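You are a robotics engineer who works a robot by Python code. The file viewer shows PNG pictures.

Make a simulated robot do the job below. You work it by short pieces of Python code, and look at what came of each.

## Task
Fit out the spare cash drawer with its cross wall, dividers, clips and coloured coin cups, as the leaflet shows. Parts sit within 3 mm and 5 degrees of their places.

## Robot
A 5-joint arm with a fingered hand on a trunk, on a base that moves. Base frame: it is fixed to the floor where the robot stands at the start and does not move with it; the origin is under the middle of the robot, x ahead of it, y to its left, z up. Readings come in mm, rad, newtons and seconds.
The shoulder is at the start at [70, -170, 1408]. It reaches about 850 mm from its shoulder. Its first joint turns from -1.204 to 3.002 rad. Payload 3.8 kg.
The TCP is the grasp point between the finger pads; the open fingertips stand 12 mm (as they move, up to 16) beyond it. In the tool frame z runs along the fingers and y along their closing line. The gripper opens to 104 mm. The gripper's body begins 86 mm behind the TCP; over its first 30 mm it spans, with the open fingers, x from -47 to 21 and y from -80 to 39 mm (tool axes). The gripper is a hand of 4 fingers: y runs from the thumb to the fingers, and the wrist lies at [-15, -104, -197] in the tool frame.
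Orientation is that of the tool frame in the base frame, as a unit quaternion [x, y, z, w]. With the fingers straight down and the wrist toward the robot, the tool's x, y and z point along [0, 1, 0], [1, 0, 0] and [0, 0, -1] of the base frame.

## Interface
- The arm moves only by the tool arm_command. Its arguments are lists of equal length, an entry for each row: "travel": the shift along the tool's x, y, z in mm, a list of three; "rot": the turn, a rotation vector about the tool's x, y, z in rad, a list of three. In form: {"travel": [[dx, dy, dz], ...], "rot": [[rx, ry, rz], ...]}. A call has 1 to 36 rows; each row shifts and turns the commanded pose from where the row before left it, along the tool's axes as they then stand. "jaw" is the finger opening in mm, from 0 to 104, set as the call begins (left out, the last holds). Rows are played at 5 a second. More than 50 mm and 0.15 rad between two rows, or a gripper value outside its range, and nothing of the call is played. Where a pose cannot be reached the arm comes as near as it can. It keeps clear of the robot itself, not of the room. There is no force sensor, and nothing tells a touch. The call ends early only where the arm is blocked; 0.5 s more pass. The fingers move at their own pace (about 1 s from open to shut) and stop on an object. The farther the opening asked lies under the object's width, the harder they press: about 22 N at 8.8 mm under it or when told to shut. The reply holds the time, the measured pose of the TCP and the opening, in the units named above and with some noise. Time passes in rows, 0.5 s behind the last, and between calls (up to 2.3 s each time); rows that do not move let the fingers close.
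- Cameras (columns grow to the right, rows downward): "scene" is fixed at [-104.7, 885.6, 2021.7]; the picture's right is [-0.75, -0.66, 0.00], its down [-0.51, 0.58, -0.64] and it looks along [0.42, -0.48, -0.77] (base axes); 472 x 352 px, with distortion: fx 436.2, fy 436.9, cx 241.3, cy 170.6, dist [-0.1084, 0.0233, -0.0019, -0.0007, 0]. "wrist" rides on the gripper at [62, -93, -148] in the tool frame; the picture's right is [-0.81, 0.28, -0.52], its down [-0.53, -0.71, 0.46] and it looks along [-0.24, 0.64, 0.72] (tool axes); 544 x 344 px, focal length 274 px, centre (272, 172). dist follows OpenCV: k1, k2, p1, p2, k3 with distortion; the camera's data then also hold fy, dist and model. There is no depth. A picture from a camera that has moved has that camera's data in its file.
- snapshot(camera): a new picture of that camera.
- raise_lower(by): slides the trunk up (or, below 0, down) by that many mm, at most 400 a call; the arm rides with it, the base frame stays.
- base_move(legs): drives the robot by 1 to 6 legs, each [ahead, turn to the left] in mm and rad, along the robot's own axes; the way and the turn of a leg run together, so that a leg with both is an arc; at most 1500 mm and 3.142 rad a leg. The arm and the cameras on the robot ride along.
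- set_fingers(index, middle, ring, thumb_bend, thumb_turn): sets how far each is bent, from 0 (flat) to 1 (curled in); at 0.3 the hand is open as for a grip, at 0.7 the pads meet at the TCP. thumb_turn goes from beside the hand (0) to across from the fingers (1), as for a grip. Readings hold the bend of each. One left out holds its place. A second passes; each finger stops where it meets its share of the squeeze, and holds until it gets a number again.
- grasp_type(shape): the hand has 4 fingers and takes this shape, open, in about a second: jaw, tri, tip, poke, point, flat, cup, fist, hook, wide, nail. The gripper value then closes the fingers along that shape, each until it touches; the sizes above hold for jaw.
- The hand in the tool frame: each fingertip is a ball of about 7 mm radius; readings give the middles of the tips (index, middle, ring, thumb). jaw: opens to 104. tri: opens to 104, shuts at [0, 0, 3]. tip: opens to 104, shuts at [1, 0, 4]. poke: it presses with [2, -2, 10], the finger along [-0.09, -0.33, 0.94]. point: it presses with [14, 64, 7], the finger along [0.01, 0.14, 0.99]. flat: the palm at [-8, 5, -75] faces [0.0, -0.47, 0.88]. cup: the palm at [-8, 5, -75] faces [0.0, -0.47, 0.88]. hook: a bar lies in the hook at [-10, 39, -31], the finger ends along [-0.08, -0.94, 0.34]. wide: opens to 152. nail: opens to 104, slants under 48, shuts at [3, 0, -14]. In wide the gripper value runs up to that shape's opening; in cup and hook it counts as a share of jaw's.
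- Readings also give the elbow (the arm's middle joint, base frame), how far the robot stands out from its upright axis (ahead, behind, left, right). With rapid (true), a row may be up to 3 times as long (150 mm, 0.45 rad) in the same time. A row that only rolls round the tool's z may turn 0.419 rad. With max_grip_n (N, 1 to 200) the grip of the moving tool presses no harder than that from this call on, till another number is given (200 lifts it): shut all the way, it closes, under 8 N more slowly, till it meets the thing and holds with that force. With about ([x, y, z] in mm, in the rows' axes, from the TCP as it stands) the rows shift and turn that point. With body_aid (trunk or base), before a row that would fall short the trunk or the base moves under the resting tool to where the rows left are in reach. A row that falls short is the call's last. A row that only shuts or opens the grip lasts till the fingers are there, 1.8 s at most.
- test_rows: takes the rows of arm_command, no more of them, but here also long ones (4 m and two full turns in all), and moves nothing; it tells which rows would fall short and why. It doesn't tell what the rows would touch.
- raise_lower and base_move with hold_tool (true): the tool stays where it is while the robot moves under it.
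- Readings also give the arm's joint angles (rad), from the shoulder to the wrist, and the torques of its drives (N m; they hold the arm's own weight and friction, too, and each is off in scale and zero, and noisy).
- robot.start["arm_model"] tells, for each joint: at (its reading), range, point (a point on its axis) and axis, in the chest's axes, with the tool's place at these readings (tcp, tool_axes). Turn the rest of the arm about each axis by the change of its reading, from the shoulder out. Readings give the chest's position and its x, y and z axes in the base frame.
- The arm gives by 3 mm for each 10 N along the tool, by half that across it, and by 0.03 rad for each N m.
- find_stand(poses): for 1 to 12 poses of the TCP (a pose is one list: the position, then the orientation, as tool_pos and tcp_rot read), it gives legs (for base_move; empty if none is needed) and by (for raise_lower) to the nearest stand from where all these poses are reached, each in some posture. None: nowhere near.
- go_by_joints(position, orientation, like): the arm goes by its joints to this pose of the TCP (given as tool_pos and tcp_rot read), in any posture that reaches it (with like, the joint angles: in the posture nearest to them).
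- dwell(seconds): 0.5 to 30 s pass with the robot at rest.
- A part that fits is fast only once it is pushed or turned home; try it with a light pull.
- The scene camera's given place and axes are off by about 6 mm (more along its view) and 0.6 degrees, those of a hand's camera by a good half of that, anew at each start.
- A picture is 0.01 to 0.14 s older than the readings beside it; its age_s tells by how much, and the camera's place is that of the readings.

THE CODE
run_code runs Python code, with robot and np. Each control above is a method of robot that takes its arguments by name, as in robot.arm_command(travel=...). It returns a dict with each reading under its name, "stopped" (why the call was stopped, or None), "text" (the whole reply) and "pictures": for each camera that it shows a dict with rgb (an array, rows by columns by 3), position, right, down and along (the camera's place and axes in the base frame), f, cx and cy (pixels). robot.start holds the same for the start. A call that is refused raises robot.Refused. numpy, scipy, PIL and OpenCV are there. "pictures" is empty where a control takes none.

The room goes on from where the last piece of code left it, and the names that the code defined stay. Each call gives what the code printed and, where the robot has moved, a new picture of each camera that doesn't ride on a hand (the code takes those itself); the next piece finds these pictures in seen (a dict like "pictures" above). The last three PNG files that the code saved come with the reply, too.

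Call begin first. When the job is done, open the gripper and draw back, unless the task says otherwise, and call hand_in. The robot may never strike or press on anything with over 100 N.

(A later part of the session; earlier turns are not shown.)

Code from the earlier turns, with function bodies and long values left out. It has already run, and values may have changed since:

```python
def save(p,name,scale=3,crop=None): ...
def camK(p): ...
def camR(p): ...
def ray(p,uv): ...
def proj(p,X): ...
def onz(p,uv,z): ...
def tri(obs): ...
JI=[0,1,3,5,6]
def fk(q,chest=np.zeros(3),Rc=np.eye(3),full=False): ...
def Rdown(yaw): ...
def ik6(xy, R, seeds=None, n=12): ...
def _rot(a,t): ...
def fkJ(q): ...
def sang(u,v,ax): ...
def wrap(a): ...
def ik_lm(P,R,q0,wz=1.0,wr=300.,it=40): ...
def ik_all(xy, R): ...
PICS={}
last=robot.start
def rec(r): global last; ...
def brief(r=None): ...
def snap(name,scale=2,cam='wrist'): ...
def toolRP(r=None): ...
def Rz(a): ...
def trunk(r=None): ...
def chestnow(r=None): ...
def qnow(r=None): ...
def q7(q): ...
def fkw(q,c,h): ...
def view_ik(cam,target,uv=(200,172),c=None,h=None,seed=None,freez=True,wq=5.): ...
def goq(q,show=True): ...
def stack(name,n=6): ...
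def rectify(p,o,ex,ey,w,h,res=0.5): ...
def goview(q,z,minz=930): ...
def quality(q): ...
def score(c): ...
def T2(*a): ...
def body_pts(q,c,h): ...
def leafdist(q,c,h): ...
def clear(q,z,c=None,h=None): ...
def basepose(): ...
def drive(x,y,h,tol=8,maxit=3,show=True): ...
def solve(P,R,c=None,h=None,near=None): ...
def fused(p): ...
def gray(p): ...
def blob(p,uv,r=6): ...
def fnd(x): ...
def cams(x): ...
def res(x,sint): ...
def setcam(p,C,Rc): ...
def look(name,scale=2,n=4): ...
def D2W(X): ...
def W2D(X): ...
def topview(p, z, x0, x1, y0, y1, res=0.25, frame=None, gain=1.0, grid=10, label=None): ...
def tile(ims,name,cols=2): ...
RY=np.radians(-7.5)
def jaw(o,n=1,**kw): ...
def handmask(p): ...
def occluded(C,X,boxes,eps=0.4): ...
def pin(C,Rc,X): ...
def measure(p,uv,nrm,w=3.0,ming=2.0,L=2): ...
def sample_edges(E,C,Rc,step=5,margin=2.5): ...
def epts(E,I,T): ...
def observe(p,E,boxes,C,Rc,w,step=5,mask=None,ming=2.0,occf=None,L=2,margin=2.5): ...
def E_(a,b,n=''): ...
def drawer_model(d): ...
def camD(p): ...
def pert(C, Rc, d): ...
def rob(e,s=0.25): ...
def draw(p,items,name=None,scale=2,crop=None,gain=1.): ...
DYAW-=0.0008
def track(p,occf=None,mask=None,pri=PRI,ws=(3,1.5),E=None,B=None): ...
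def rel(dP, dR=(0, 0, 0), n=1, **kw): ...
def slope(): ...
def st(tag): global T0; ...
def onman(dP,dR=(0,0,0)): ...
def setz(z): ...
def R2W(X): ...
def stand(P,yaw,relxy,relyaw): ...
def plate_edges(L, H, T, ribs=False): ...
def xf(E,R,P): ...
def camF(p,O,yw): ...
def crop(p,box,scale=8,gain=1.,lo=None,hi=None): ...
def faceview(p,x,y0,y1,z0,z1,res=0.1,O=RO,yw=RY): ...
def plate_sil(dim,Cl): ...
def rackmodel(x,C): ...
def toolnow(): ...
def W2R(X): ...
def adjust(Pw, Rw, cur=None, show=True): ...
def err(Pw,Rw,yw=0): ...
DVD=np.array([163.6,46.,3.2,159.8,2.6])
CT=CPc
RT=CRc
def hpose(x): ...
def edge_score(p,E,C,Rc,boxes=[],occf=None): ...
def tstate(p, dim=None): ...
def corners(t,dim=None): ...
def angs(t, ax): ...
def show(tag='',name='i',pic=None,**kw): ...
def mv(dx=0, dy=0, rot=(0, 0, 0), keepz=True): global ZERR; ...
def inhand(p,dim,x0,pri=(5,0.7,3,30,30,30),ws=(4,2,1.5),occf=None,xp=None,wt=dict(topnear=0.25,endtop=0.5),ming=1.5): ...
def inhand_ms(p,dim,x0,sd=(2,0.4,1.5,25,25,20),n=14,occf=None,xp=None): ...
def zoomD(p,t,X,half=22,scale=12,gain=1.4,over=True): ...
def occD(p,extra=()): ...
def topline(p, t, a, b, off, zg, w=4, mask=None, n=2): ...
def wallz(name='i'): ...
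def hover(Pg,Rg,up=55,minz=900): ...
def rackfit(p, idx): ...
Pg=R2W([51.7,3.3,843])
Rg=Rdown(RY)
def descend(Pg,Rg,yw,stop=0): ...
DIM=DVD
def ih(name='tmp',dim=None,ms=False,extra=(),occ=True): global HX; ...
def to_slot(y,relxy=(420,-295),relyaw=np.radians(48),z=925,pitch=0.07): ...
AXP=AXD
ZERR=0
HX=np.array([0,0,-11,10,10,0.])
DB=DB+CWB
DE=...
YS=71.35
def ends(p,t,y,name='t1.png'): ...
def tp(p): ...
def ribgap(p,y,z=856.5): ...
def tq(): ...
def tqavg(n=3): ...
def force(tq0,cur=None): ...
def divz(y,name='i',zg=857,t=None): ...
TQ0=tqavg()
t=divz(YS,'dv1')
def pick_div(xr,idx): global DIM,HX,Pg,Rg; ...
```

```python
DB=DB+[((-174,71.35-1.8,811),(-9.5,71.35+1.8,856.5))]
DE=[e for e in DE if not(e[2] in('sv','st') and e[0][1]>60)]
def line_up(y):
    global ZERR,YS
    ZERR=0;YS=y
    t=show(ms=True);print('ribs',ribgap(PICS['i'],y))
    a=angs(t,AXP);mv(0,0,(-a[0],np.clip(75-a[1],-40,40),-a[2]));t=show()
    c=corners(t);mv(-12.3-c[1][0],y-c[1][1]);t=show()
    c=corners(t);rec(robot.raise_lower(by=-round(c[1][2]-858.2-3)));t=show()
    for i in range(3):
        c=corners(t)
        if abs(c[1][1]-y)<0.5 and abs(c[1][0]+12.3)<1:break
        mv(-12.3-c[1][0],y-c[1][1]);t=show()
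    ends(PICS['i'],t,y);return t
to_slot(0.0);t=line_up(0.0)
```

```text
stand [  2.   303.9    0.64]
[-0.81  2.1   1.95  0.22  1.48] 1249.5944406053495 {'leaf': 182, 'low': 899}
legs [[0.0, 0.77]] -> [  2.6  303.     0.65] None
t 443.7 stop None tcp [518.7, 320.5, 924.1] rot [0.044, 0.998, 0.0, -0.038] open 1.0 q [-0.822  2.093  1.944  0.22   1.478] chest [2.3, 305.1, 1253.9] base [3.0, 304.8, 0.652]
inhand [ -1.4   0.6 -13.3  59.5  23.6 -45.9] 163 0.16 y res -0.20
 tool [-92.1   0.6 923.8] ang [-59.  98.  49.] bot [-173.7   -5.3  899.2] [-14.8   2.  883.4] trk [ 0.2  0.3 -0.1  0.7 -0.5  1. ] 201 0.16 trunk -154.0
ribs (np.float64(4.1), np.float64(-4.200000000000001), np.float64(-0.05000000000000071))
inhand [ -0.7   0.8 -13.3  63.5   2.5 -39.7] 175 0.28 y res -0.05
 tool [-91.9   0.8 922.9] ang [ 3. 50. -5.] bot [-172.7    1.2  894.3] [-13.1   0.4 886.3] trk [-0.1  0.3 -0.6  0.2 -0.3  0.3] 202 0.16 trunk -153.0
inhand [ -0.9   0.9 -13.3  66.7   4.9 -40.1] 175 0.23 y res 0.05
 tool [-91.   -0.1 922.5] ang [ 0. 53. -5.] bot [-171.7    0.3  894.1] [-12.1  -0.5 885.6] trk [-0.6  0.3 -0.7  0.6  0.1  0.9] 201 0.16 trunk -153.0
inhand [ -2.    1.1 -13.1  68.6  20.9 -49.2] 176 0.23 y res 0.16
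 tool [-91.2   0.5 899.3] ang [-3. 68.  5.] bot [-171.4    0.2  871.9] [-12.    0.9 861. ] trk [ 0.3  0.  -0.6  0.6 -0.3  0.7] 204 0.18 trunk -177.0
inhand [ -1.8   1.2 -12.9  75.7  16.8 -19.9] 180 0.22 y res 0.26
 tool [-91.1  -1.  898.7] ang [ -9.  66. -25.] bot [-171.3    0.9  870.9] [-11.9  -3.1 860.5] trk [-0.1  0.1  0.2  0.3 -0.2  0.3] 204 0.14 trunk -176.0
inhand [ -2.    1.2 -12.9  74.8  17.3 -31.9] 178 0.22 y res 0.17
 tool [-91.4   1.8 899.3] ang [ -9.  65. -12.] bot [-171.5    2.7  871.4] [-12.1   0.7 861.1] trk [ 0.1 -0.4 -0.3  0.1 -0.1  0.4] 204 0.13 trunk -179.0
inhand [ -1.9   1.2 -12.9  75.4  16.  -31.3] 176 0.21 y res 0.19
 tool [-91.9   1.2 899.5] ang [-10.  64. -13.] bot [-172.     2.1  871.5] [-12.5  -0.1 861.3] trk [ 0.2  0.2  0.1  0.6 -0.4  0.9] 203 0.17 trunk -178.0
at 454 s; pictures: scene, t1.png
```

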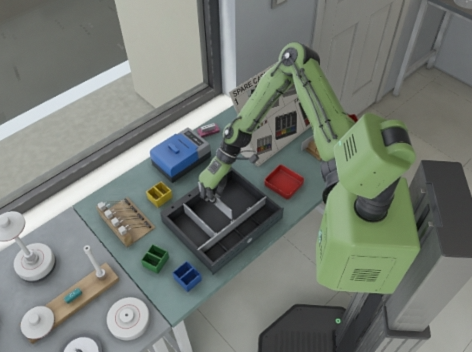

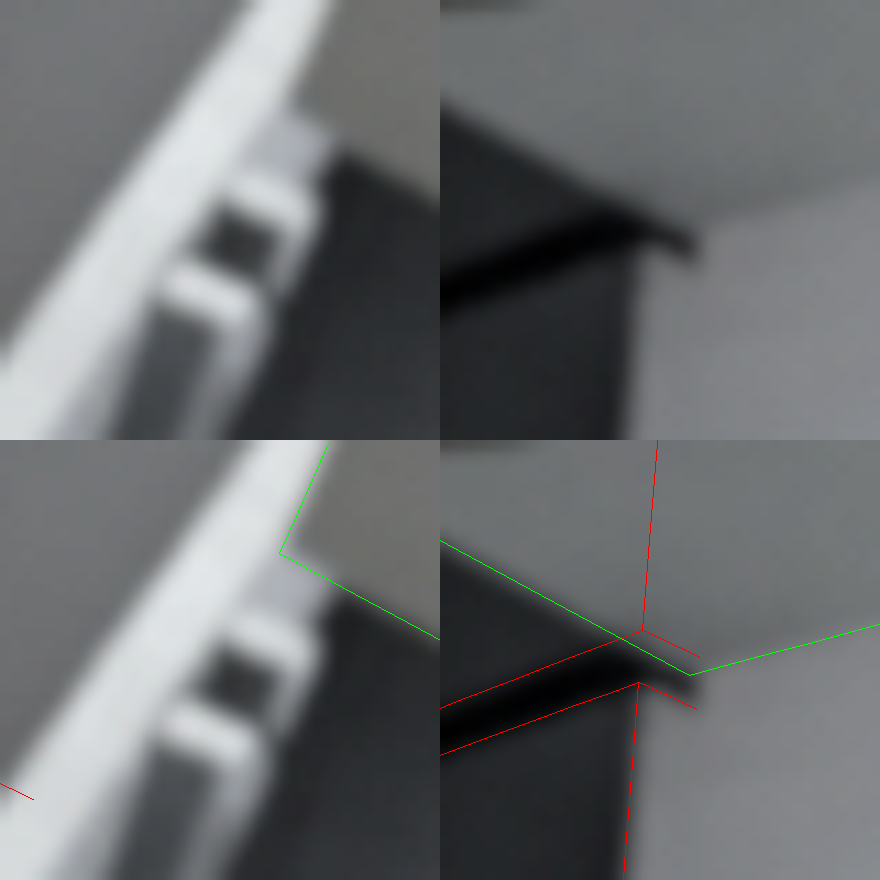

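```python
rec(robot.raise_lower(by=-7));t=show()
ends(PICS['i'],t,YS)
```

```text
inhand [ -2.    1.2 -12.9  74.8  18.5 -33.2] 175 0.22 y res 0.16
 tool [-92.1   1.2 892.4] ang [ -9.  66. -11.] bot [-172.2    2.   864.7] [-12.8   0.1 854.2] trk [-0.3  0.3  0.2  0.4  0.1  0.4] 204 0.15 trunk -185.0
at 456 s; pictures: scene, t1.png
```

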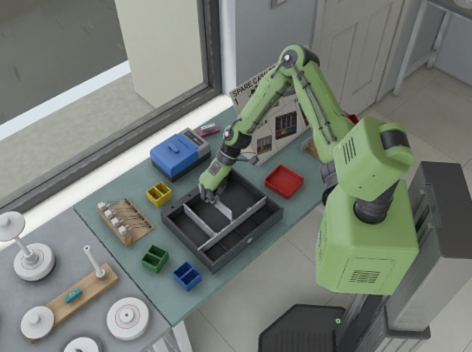

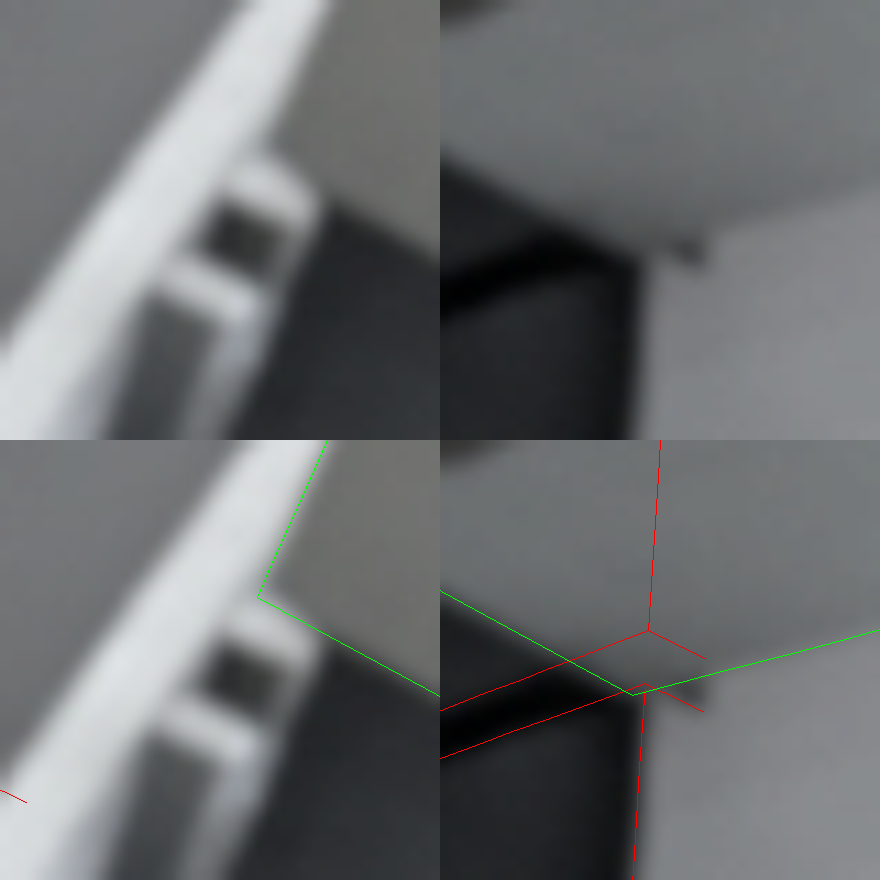

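```python
def front_in(yg):
    t=show();c=corners(t);d=round(c[0][2]-856.5-3.5)
    if d>0: rec(robot.raise_lower(by=-d));t=show()
    for i in range(4):
        c=corners(t);e=yg-c[0][1]
        if abs(e)<0.6:break
        mv(np.clip(-172-c[0][0],-1,1),np.sign(e)*max(abs(e)/2,0.45));t=show()
    rec(robot.raise_lower(by=-7));t=show();ends(PICS['i'],t,YS);return t
t=front_in(-0.2)
```

```text
inhand [ -2.    1.1 -13.   74.6  18.4 -33.1] 174 0.23 y res 0.14
 tool [-92.1   1.2 892.3] ang [ -9.  66. -12.] bot [-172.2    1.9  864.6] [-12.7   0.  854.1] trk [-0.3  0.3  0.2  0.5  0.2  0.4] 203 0.15 trunk -185.0
inhand [ -1.9   1.3 -12.9  76.5  14.9 -30.9] 175 0.17 y res 0.26
 tool [-91.3   1.5 887.4] ang [-10.  62. -14.] bot [-171.4    2.5  859.3] [-11.9   0.2 849.3] trk [ 0.2 -0.5 -0.4  0.2 -0.3  1.1] 203 0.15 trunk -190.0
inhand [ -2.3   1.2 -13.1  73.4  28.  -42.7] 174 0.2 y res 0.17
 tool [-92.3  -0.3 887.7] ang [-6. 76. -2.] bot [-172.5   -0.2  861. ] [-13.2  -0.5 848.8] trk [-0.  -0.   0.1  0.4 -0.1  0.7] 206 0.14 trunk -188.0
inhand [ -2.9   1.1 -13.1  66.6  69.9 -39.7] 162 0.18 y res 0.15
 tool [-92.2  -0.3 880.9] ang [  1. 118.  -4.] bot [-173.4    0.2  857.7] [-14.7  -0.5 838.8] trk [-0.6  0.4 -0.1  0.6  0.3  0.6] 209 0.14 trunk -195.0
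at 460 s; pictures: scene, t1.png
```

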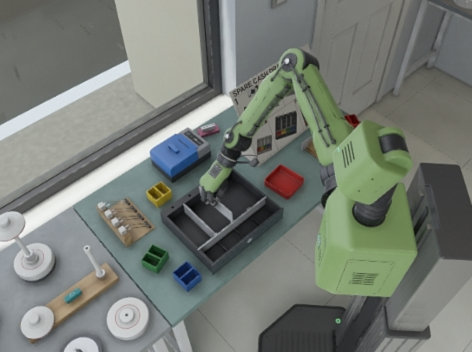

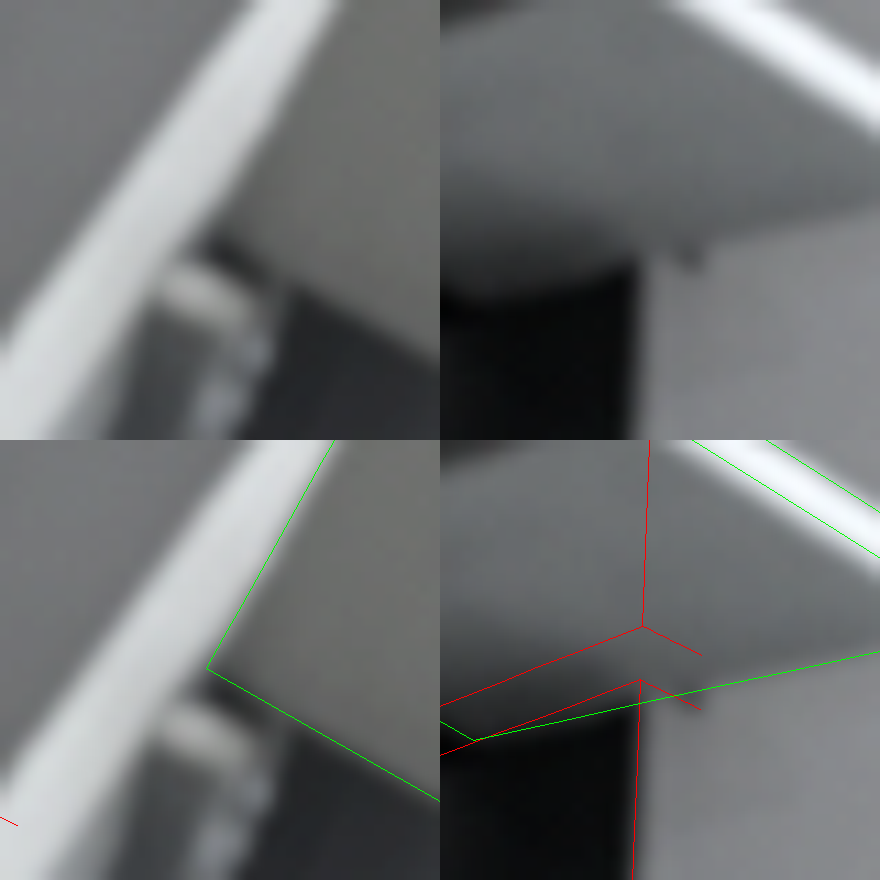

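```python
mv(0.4,-0.7);t=show();ends(PICS['i'],t,YS)
```

```text
inhand [ -2.4   1.1 -13.4  71.5  35.3 -52.2] 165 0.16 y res 0.08
 tool [-92.3  -0.8 880. ] ang [-5. 81.  7.] bot [-172.7   -1.5  853.9] [-13.4  -0.4 840.9] trk [-0.1 -0.2  0.5  0.6  0.3  0.3] 215 0.14 trunk -195.0
at 461 s; pictures: scene, t1.png
```

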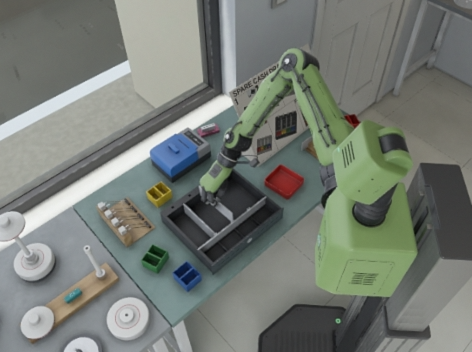

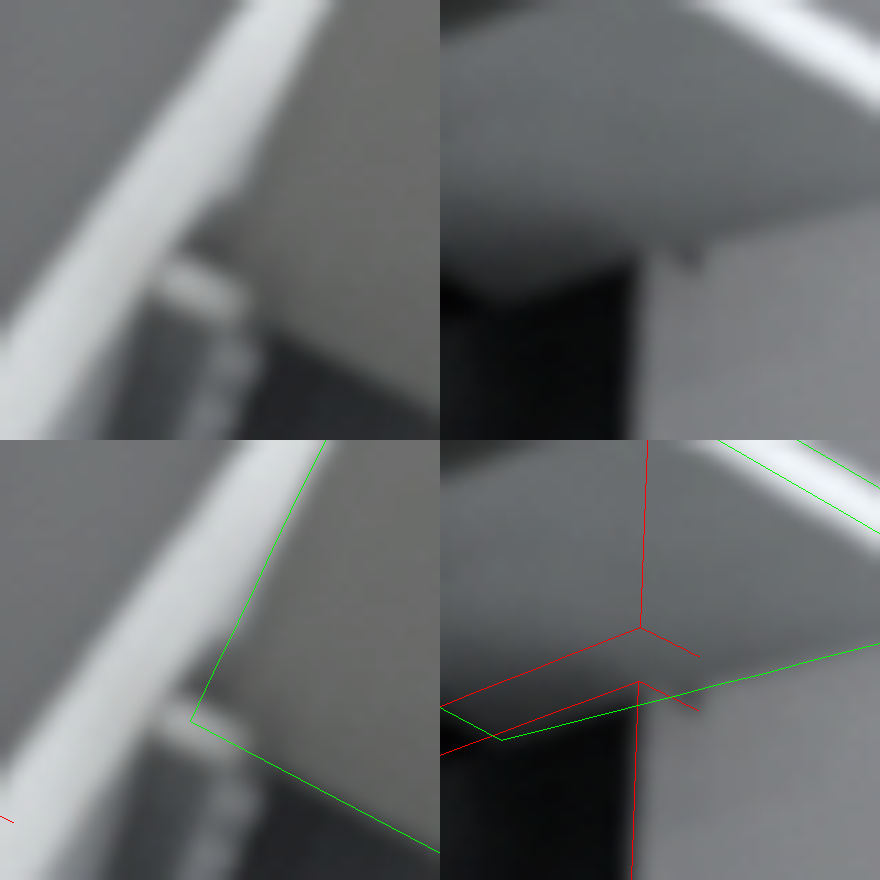

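```python
def finish_div(y):
    global TQ0
    rec(robot.raise_lower(by=-4));t=show();a=angs(t,AXP)
    mv(np.clip(-91.7-t['P'][0]+HX[0]*0.5,-2,2),np.clip(y-t['P'][1],-0.8,0.8),(0,-np.clip(a[1]-12,0,90),0));t=show();TQ0=tqavg()
    while t['P'][2]>849:
        rec(robot.raise_lower(by=-min(12,round(t['P'][2]-847))));t=divz(y,zg=t['P'][2]) if False else show();F=force(TQ0);print('  F',F.round(1))
        if F[2]>4: print('early contact');return t
    for i in range(5):
        rec(robot.raise_lower(by=-2));t=divz(y);F=force(TQ0);print('  F',F.round(1))
        if F[2]>8:break
    draw(PICS['i'],[],'t1.png',2.4,gain=1.3);return t
t=finish_div(0.)
```

```text
inhand [ -2.4   1.1 -13.4  73.   38.1 -53.6] 161 0.17 y res 0.08
 tool [-92.1  -1.1 876.1] ang [-6. 86.  9.] bot [-172.6   -1.9  850.5] [-13.4  -0.5 836.8] trk [0.3 0.1 0.  1.3 0.1 0.2] 214 0.17 trunk -199.0
inhand [ -2.6   1.3 -13.3  79.1  39.5 -56. ] 155 0.16 y res 0.14
 tool [-92.9  -0.7 877.1] ang [-16.  19.  11.] bot [-171.3   -2.   845.9] [-11.5  -0.3 842.9] trk [-0.5  0.   0.2  0.4  0.6  0.3] 217 0.14 trunk -193.0
inhand [ -2.5   1.2 -13.4  77.1  48.1 -57. ] 155 0.17 y res 0.06
 tool [-93.2  -0.9 865.1] ang [-14.  28.  12.] bot [-172.    -2.2  834.9] [-12.3  -0.3 830.5] trk [-0.3  0.5 -0.3  0.1  0.3 -0.3] 220 0.12 trunk -205.0
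  F [-0.2 -1.7  1.4]
inhand [ -1.8   1.1 -13.7  73.4  60.2 -65.3] 145 0.16 y res -0.00
 tool [-93.7  -1.  853.4] ang [-10.  39.  21.] bot [-173.8   -3.   824.4] [-14.1   0.3 818.1] trk [ 0.8 -0.4 -0.2  0.8  0.3  0.2] 229 0.17 trunk -217.0
  F [0.  0.1 0.4]
inhand [ -1.1   1.  -13.7  71.4  54.6 -61.3] 150 0.24 y res -0.01
 tool [-93.4  -0.6 846.8] ang [-8. 34. 17.] bot [-174.    -2.2  817.3] [-14.3   0.4 811.9] trk [ 0.3  0.  -0.3  1.2  0.8 -0.2] 224 0.15 trunk -223.0
  F [ 0.3  2.1 -1.2]
tool [-93.1  -0.7 844.5] trunk -225.0 divider top (front,back) [857.7 856.4] 35
  F [-0.  -0.1 -0.1]
tool [-92.9  -0.9 843.4] trunk -227.0 divider top (front,back) [855.2 856.1] 35
  F [0.1 0.1 0.5]
tool [-93.   -0.1 842.6] trunk -229.0 divider top (front,back) [856.3 856.9] 35
  F [-0.3 -1.9  7.1]
tool [-92.9   0.6 842. ] trunk -231.0 divider top (front,back) [857.2 856.9] 36
  F [-0.3 -1.9 10.8]
at 475 s; pictures: scene, t1.png
```

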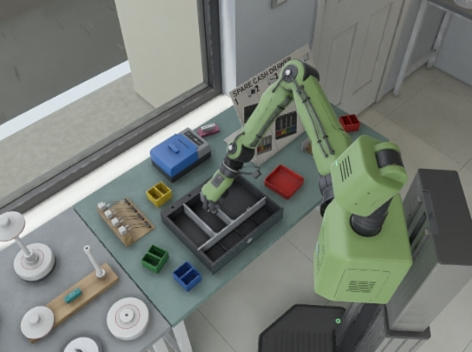

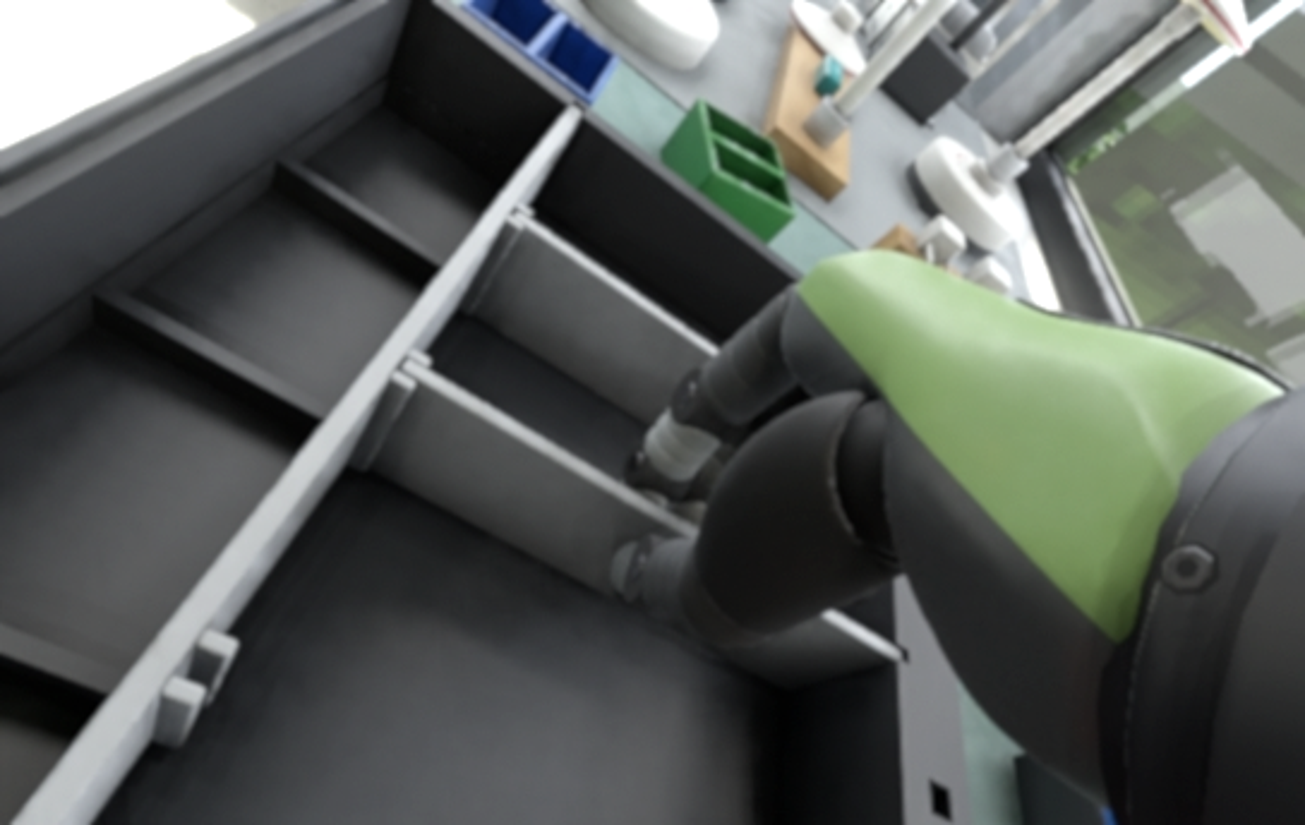

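```python
rec(robot.raise_lower(by=3));jaw(24);rec(robot.raise_lower(by=60));t=divz(YS,'dv2');save(PICS['dv2'],'t1.png',2)
DB=DB+[((-174,-1.8,811),(-9.5,1.8,856.5))]
DE=[e for e in DE if not(e[2] in('sv','st') and e[0][1]>-10)]
print(solve(R2W([136.1,3.3,843]),Rdown(RY),chestnow()[0],RY))
pick_div(136.1,[3]);save(PICS['v1b'],'t3.png',2)
```

```text
jaw 24 -> 24.9 [0.61, 0.61, 0.95, 0.6, 1.0] [[9.5, 19.3, 4.4], [-8.2, 19.1, 4.1], [-24.6, -7.1, -56.6], [0.2, -19.7, 2.7]] None
tool [-92.9  -0.3 901.7] trunk -168.0 divider top (front,back) [856.6 855.4] 34
(array([-0.925,  2.222,  1.68 , -0.109,  2.222]), np.float64(1168.0705246369246))
legs [[0.0, -0.78]] -> [  1.7   304.5    -0.137] None
q [-0.92  2.24  1.68 -0.1   2.23] 1219 {'leaf': 29, 'low': 873} {'leaf': 2, 'low': 818}
t 489.1 stop None tcp [470.6, -184.4, 897.7] rot [0.752, 0.66, -0.001, -0.001] open 24.9 q [-0.925  2.239  1.674 -0.098  2.232] chest [2.7, 304.9, 1220.5] base [3.7, 305.6, -0.136]
rack corr [-0.9 -0.2 -0.1  0.4  0.5 -1.1] 81
err [-0.1  0.4 54. ] [0.2 5.  2.6] trunk -189.0
err [0.2 0.3 0.4] [0.8 2.5 3.6] trunk -243.0
jaw 12 -> 14.4 [0.67, 0.67, 0.96, 0.64, 1.0] [[8.0, 12.2, 2.5], [-9.0, 11.9, 2.7], [-25.2, -6.4, -56.2], [0.2, -12.0, 2.3]] None
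jaw 0.5 -> 4.2 [0.71, 0.71, 0.99, 0.68, 1.0] [[7.7, 6.1, 2.2], [-8.0, 5.3, 3.0], [-24.4, -6.8, -61.2], [-0.2, -9.0, 2.5]] None
inhand [ -2.    0.  -10.5  58.2  19.3  13.9] 182 0.19 y res -0.45
at 498 s; pictures: scene, t1.png, t2.png, t3.png
```

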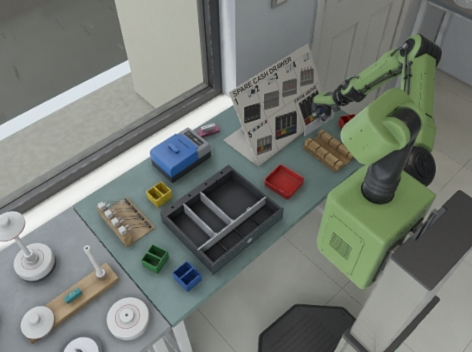

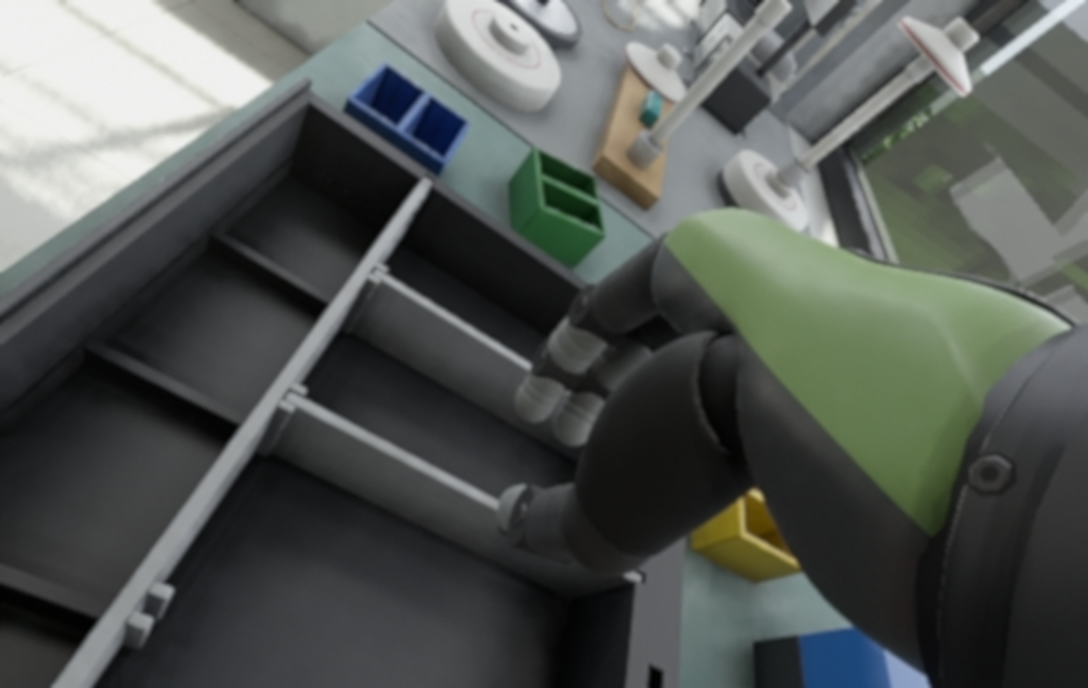

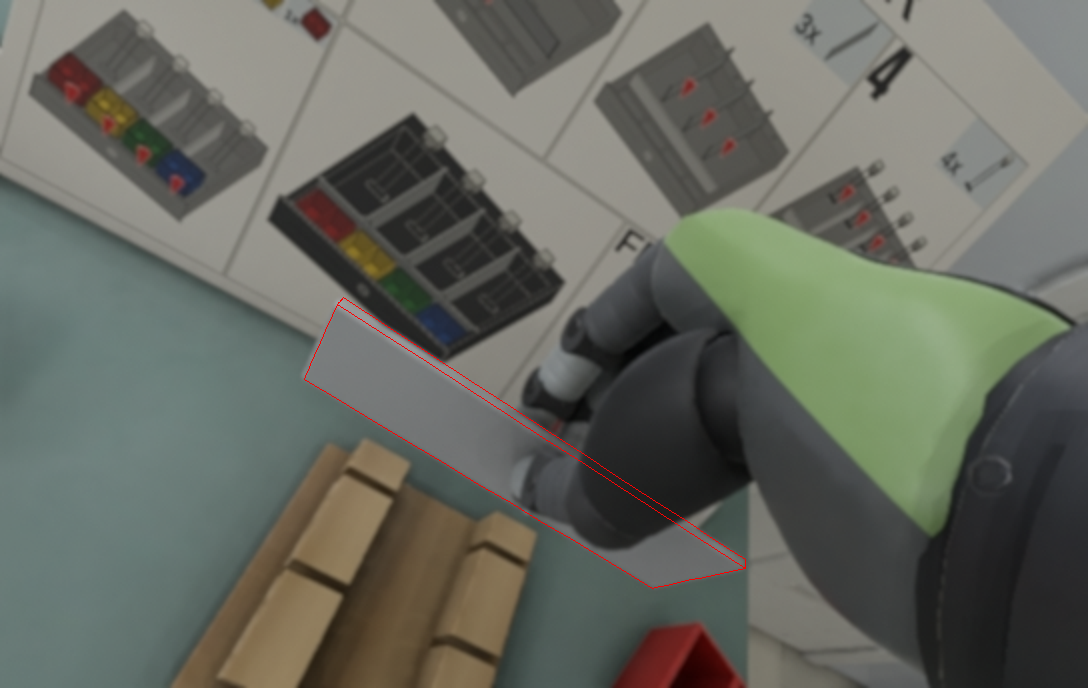

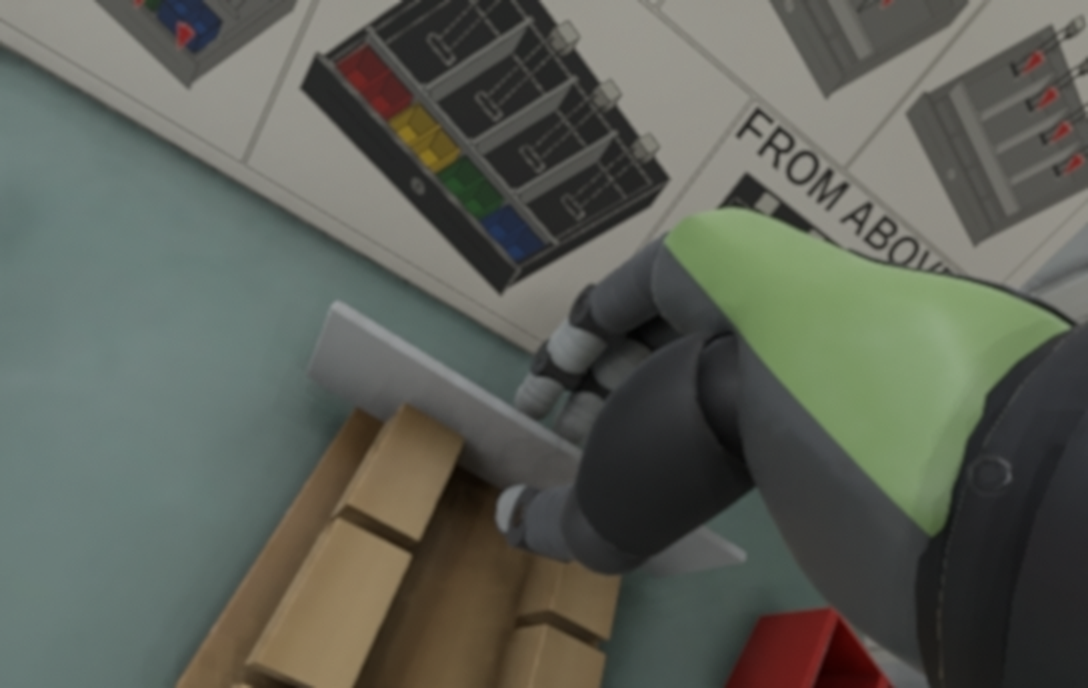

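```python
YG=-1.0;PRH=(6,0.45,3,60,60,60)
to_slot(-71.35);print(last['fingertips']);t=line_up(-71.35)
```

```text
stand [  1.8 304.6   0.5]
[-0.81  2.14  1.91  0.34  1.4 ] 1242.4327722628575 {'leaf': 144, 'low': 899}
legs [[0.0, 0.64]] -> [  1.2   303.8     0.505] None
t 508.4 stop None tcp [515.1, 248.4, 924.2] rot [0.043, 0.999, 0.001, -0.034] open 2.6 q [-0.813  2.138  1.913  0.337  1.4  ] chest [1.0, 304.6, 1243.8] base [1.5, 306.7, 0.506]
[[8.8, 5.9, 4.4], [-8.0, 5.1, 2.5], [-26.3, -4.2, -66.2], [-0.2, -9.0, 2.5]]
inhand [  0.2  -0.1 -10.6  64.6  -2.1  37. ] 182 0.14 y res -0.05
 tool [-91.4 -70.5 923.9] ang [-67.  67. -33.] bot [-173.7  -70.8  893.9] [-14.3 -76.5 883.4] trk [-0.6  0.5 -0.1  0.7  0.4  0.9] 256 0.18 trunk -165.0
ribs (np.float64(-66.75), np.float64(-74.94999999999999), np.float64(-70.85))
inhand [  0.2  -0.2 -10.6  64.   -2.7  37.3] 183 0.19 y res -0.11
 tool [-91.8 -71.1 923.6] ang [ 1. 75. -2.] bot [-174.3  -71.8  894.3] [-14.9 -72.1 882.3] trk [-0.1  0.2 -0.7 -0.1 -0.3  0.3] 242 0.22 trunk -175.0
inhand [  0.3  -0.2 -10.5  64.1  -4.1  37.7] 184 0.17 y res -0.08
 tool [-89.  -70.3 923.6] ang [ 1. 74. -2.] bot [-171.5  -70.9  894.1] [-12.1 -71.2 882.3] trk [ 0.3  0.4 -0.1  1.5 -0.1  0.3] 243 0.23 trunk -178.0
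inhand [ -0.2  -0.  -10.5  66.3  -1.9  37.6] 185 0.18 y res 0.03
 tool [-89.1 -70.1 902.2] ang [-1. 75. -2.] bot [-171.2  -70.7  872.8] [-11.9 -71.  860.8] trk [-0.1 -0.1 -0.   0.1 -0.1  0.2] 254 0.22 trunk -199.0
at 515 s; pictures: scene, t1.png
```

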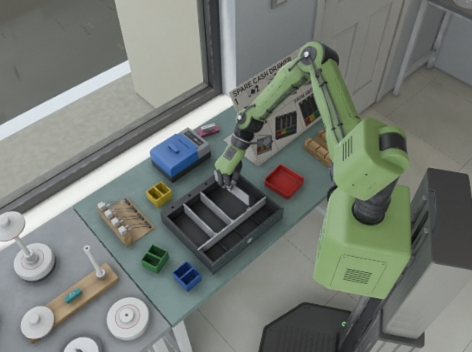

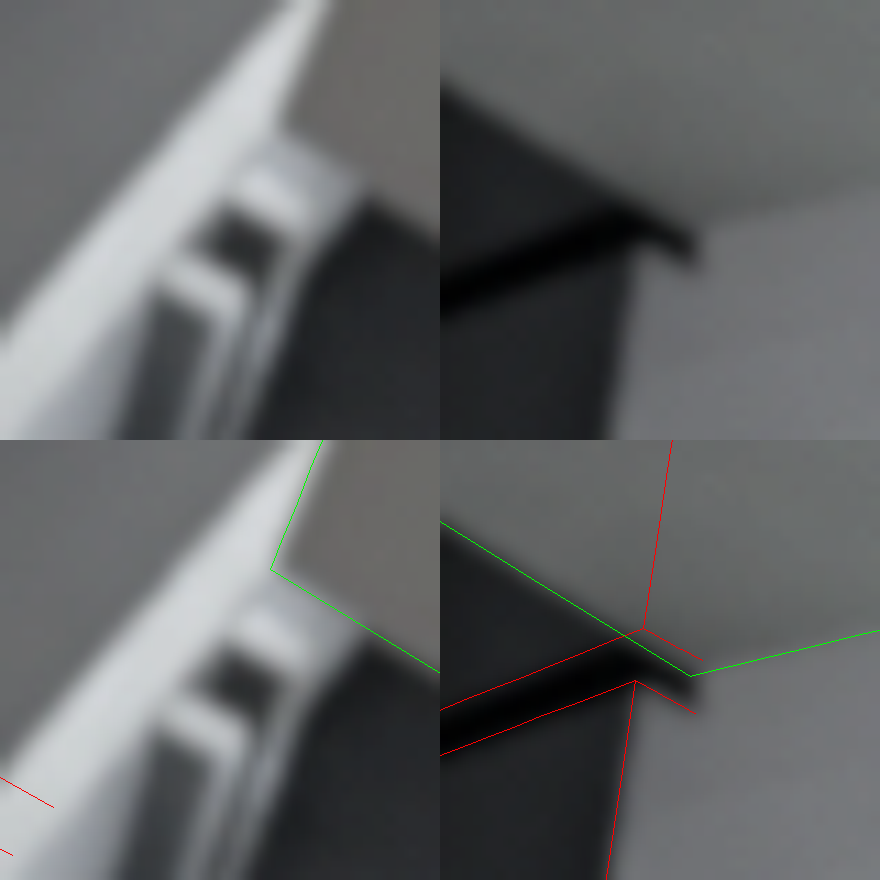

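```python
rec(robot.raise_lower(by=-7));t=show();c=corners(t);print(ribgap(PICS['i'],YS))
if c[1][2]<855.5: t=front_in(-71.6)
else: ends(PICS['i'],t,YS)
```

```text
inhand [  0.    0.1 -10.6  70.1  -6.6  42.3] 184 0.2 y res 0.06
 tool [-89.4 -70.3 895.4] ang [-5. 71. -6.] bot [-171.6  -70.6  865.7] [-12.2 -71.7 854.4] trk [-0.3  0.3 -0.2  0.1  0.   0. ] 254 0.2 trunk -206.0
(np.float64(-67.35), np.float64(-75.05), np.float64(-71.19999999999999))
inhand [ -0.    0.  -10.6  70.2  -6.6  42. ] 182 0.17 y res 0.05
 tool [-89.4 -70.3 895.4] ang [-5. 71. -6.] bot [-171.5  -70.7  865.7] [-12.1 -71.7 854.3] trk [-0.3  0.3 -0.2 -0.   0.   0. ] 254 0.2 trunk -206.0
inhand [ -0.5  -0.  -10.7  71.2   0.7  37.7] 180 0.19 y res -0.04
 tool [-88.8 -70.4 889.6] ang [-6. 79. -1.] bot [-170.7  -71.3  860.7] [-11.4 -71.5 848.1] trk [ 0.3  0.   0.   0.5 -0.2  0.3] 258 0.18 trunk -212.0
inhand [ -0.7  -0.2 -10.9  69.9   3.5  36.1] 172 0.18 y res -0.14
 tool [-89.5 -70.5 882.9] ang [-5. 81. -0.] bot [-171.3  -71.5  854.3] [-12.1 -71.6 841.3] trk [ 0.  -0.4  0.1  0.5 -0.2  0.8] 268 0.17 trunk -219.0
at 519 s; pictures: scene, t1.png
```

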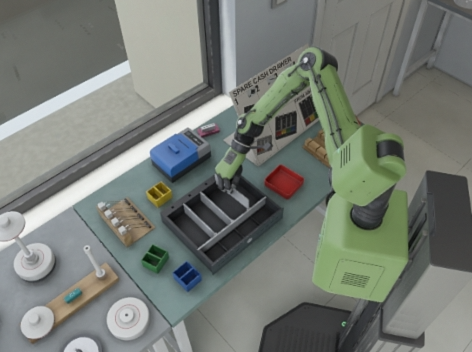

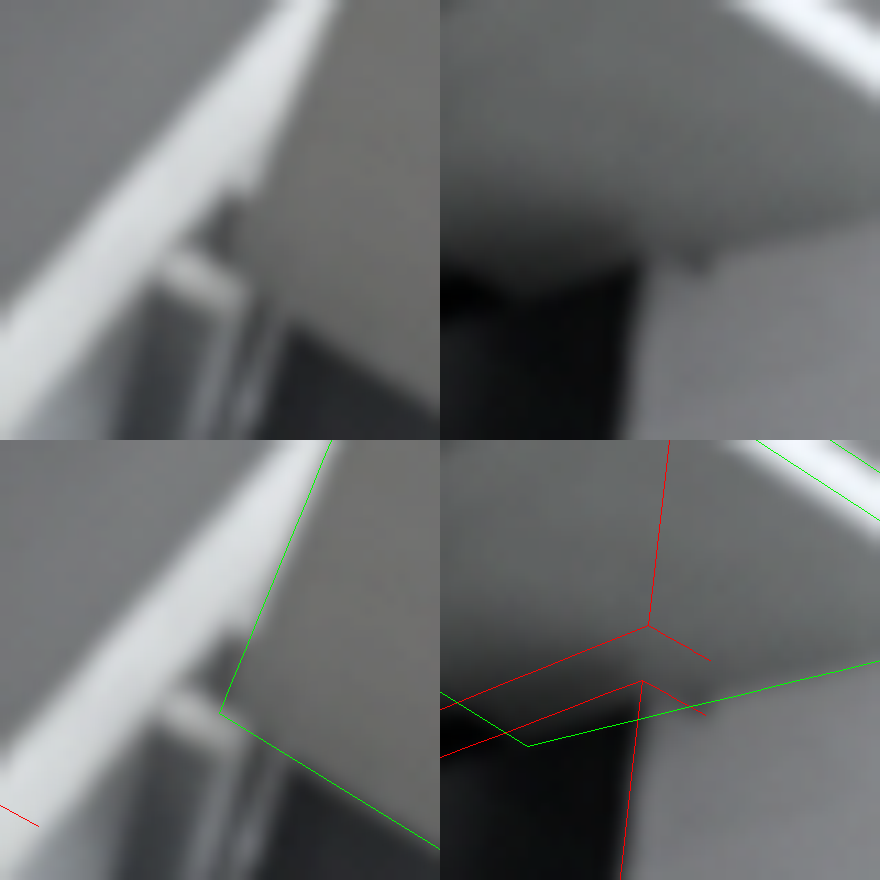

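```python
def finish_div(y):
    global TQ0
    rec(robot.raise_lower(by=-4));t=show();a=angs(t,AXP)
    mv(np.clip(-91.7-t['P'][0]+HX[0]*0.5,-2,2),0,(0,-np.clip(a[1]-12,0,90),0));t=show();TQ0=tqavg()
    zf=856.7+HX[2]
    while t['P'][2]>zf+4:
        rec(robot.raise_lower(by=-min(12,round(t['P'][2]-zf-2))));t=show();F=force(TQ0);print('  F',F.round(1))
        if F[2]>4: print('early contact');return t
    for i in range(5):
        rec(robot.raise_lower(by=-2));t=divz(y);F=force(TQ0);print('  F',F.round(1))
        if F[2]>8:break
    draw(PICS['i'],[],'t1.png',2.4,gain=1.3);return t
t=finish_div(-71.35)
```

```text
inhand [ -0.9  -0.3 -11.2  65.4  10.5  33.6] 173 0.2 y res -0.28
 tool [-88.9 -70.7 879. ] ang [-1. 87.  1.] bot [-170.8  -71.9  851.1] [-11.6 -71.7 837.2] trk [ 0.1 -0.1  0.5  1.3  0.5  0.4] 269 0.18 trunk -223.0
inhand [ -1.2  -0.9 -11.2  43.8  34.1  40.3] 165 0.15 y res -0.48
 tool [-91.7 -70.6 879.3] ang [22. 38. -3.] bot [-172.   -70.9  847.5] [-12.3 -71.3 841.4] trk [0.1 0.  0.  1.6 0.6 0.1] 282 0.2 trunk -209.0
inhand [ -1.3  -0.5 -11.5  65.2  28.1  35.2] 166 0.28 y res -0.40
 tool [-91.  -70.6 866.9] ang [ 1. 32.  2.] bot [-171.   -71.9  834.9] [-11.3 -71.6 829.8] trk [-0.8  0.2 -0.6  0.8  1.2 -0.3] 282 0.21 trunk -221.0
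  F [0.2 0.5 0. ]
inhand [ -1.4   0.1 -11.1  79.7  21.9  23.7] 167 0.24 y res -0.06
 tool [-91.2 -70.9 855. ] ang [-13.  24.  13.] bot [-170.8  -73.1  822.1] [-11.1 -71.1 818.2] trk [ 0.1  0.3 -0.7  0.9  0.8 -0.8] 297 0.23 trunk -233.0
  F [ 0.2  2.  -0.1]
inhand [ -1.7   0.2 -11.2  84.2  15.9  29.8] 141 0.21 y res -0.04
 tool [-91.6 -70.9 848.2] ang [-18.  19.   6.] bot [-170.6  -72.7  815. ] [-10.8 -71.7 811.9] trk [ 0.2 -0.4  0.4  1.6  0.8 -0.6] 294 0.25 trunk -240.0
  F [ 0.2  2.6 -0.6]
tool [-91.6 -70.9 846.1] trunk -242.0 divider top (front,back) [857.7 856. ] 40
  F [-0.2  1.6 -0.4]
tool [-91.7 -70.7 844.4] trunk -244.0 divider top (front,back) [854.9 855.9] 39
  F [-0.3  0.2  1.2]
tool [-91.6 -70.2 843.8] trunk -246.0 divider top (front,back) [855.7 856.5] 40
  F [-0.6 -0.4  5.1]
tool [-91.8 -69.5 843.1] trunk -248.0 divider top (front,back) [856.2 857.4] 40
  F [-0.9 -0.5  9. ]
at 533 s; pictures: scene, t1.png
```

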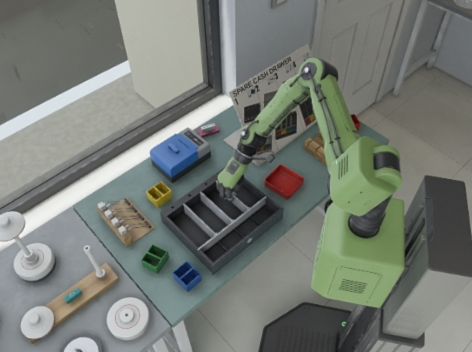

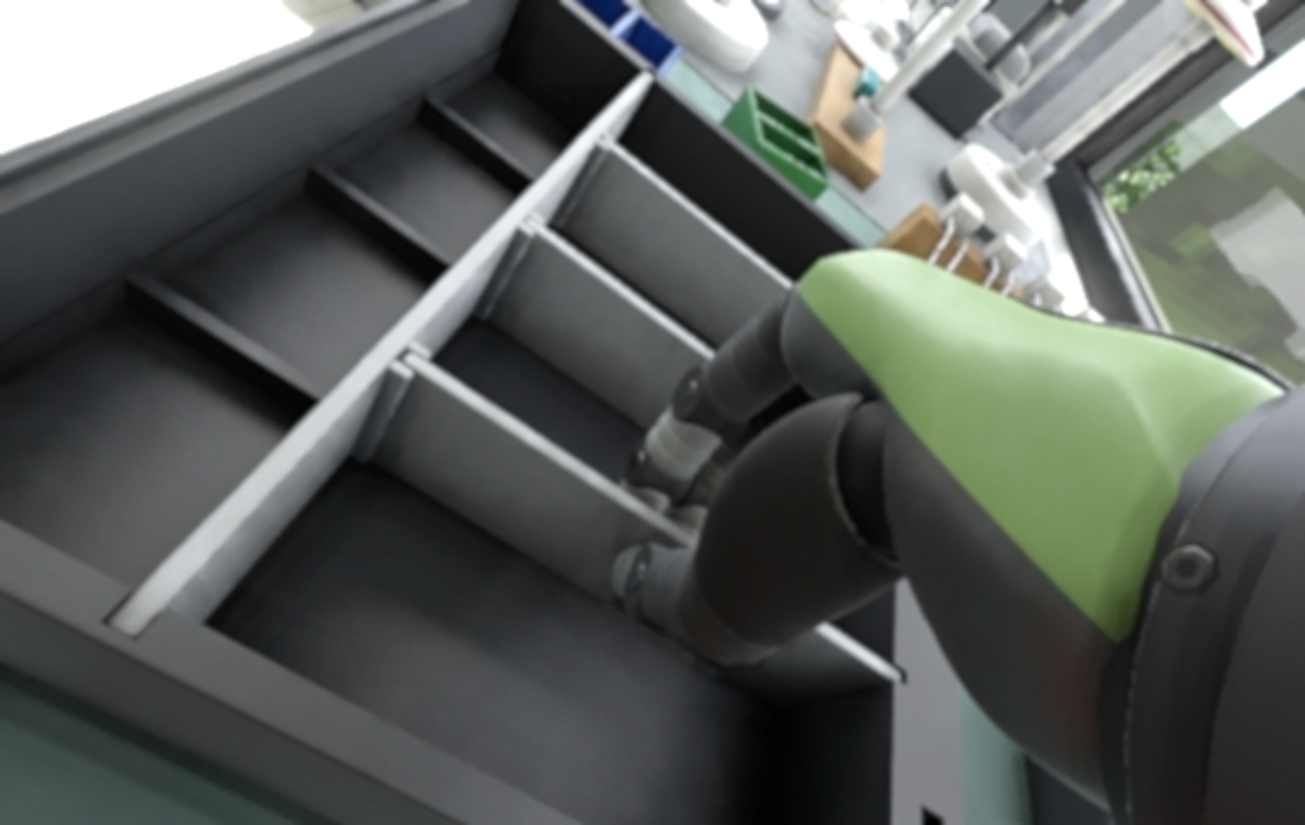

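```python
rec(robot.raise_lower(by=3));jaw(24);rec(robot.raise_lower(by=70));t=divz(YS,'dv3');save(PICS['dv3'],'t1.png',2)
DB=DB+[((-174,-71.35-1.8,811),(-9.5,-71.35+1.8,856.5))]
DE=[e for e in DE if not(e[2] in('sv','st'))]
print('block tops')
K=[T2('d7',(520,255),'d6',(438,58),'o4',(294,260),'d2',(517,80)),T2('d7',(569,249),'d6',(480,58),'o4',(328,252),'d2',(555,113)),T2('d7',(610,246),'d6',(518,57),'o4',(355,245),'d2',(589,142)),T2('d6',(550,57),'o4',(381,237),'d2',(619,169))]
print('rollers')
T2('d7',(532,411),'d6',(473,215),'o4',(323,354));T2('d7',(575,396),'d6',(510,203),'o4',(353,340),'d2',(505,219));T2('d6',(543,194),'o4',(379,328),'d2',(543,244),'d5',(325,60));T2('d6',(571,185),'o4',(402,317),'d2',(577,268),'d5',(365,51))
tile([crop(PICS['d7'],(215,105,345,230),5),crop(PICS['d2'],(210,25,340,150),5)],'t2.png')
```

```text
jaw 24 -> 24.5 [0.61, 0.61, 0.95, 0.6, 1.0] [[9.1, 18.9, 4.2], [-8.1, 19.3, 3.8], [-25.1, -7.2, -56.0], [-0.4, -19.2, 3.1]] None
tool [-91.4 -70.6 912.9] trunk -175.0 divider top (front,back) [856.6 856.1] 33
block tops
[667.7 587.2 871.7] [(0.6, 0.0), (-0.2, 0.5), (-0.0, -0.3), (-0.3, -0.1)]
[711.  582.8 871.3] [(0.0, 0.6), (1.0, 0.3), (-0.7, -0.5), (-0.1, 0.0)]
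[751.8 577.8 871.6] [(-0.3, 0.2), (0.6, 0.6), (-0.1, -0.5), (-0.2, -0.1)]
[794.6 574.5 870.5] [(0.5, 0.3), (-0.6, -0.0), (0.3, 0.0)]
rollers
[657.9 500.4 811.4] [(-0.3, 0.4), (-0.1, 0.0), (0.2, -0.3)]
[702.1 496.8 809.7] [(0.1, -0.3), (0.2, 0.4), (-0.2, 0.0), (0.1, -0.1)]
[744.3 492.5 809.8] [(0.2, -0.1), (-0.3, 0.1), (0.0, 0.1), (0.1, -0.2)]
[788.1 489.3 808.2] [(0.3, 0.0), (-0.3, 0.1), (0.3, 0.1), (-0.2, -0.2)]
at 538 s; pictures: scene, t1.png, t2.png
```

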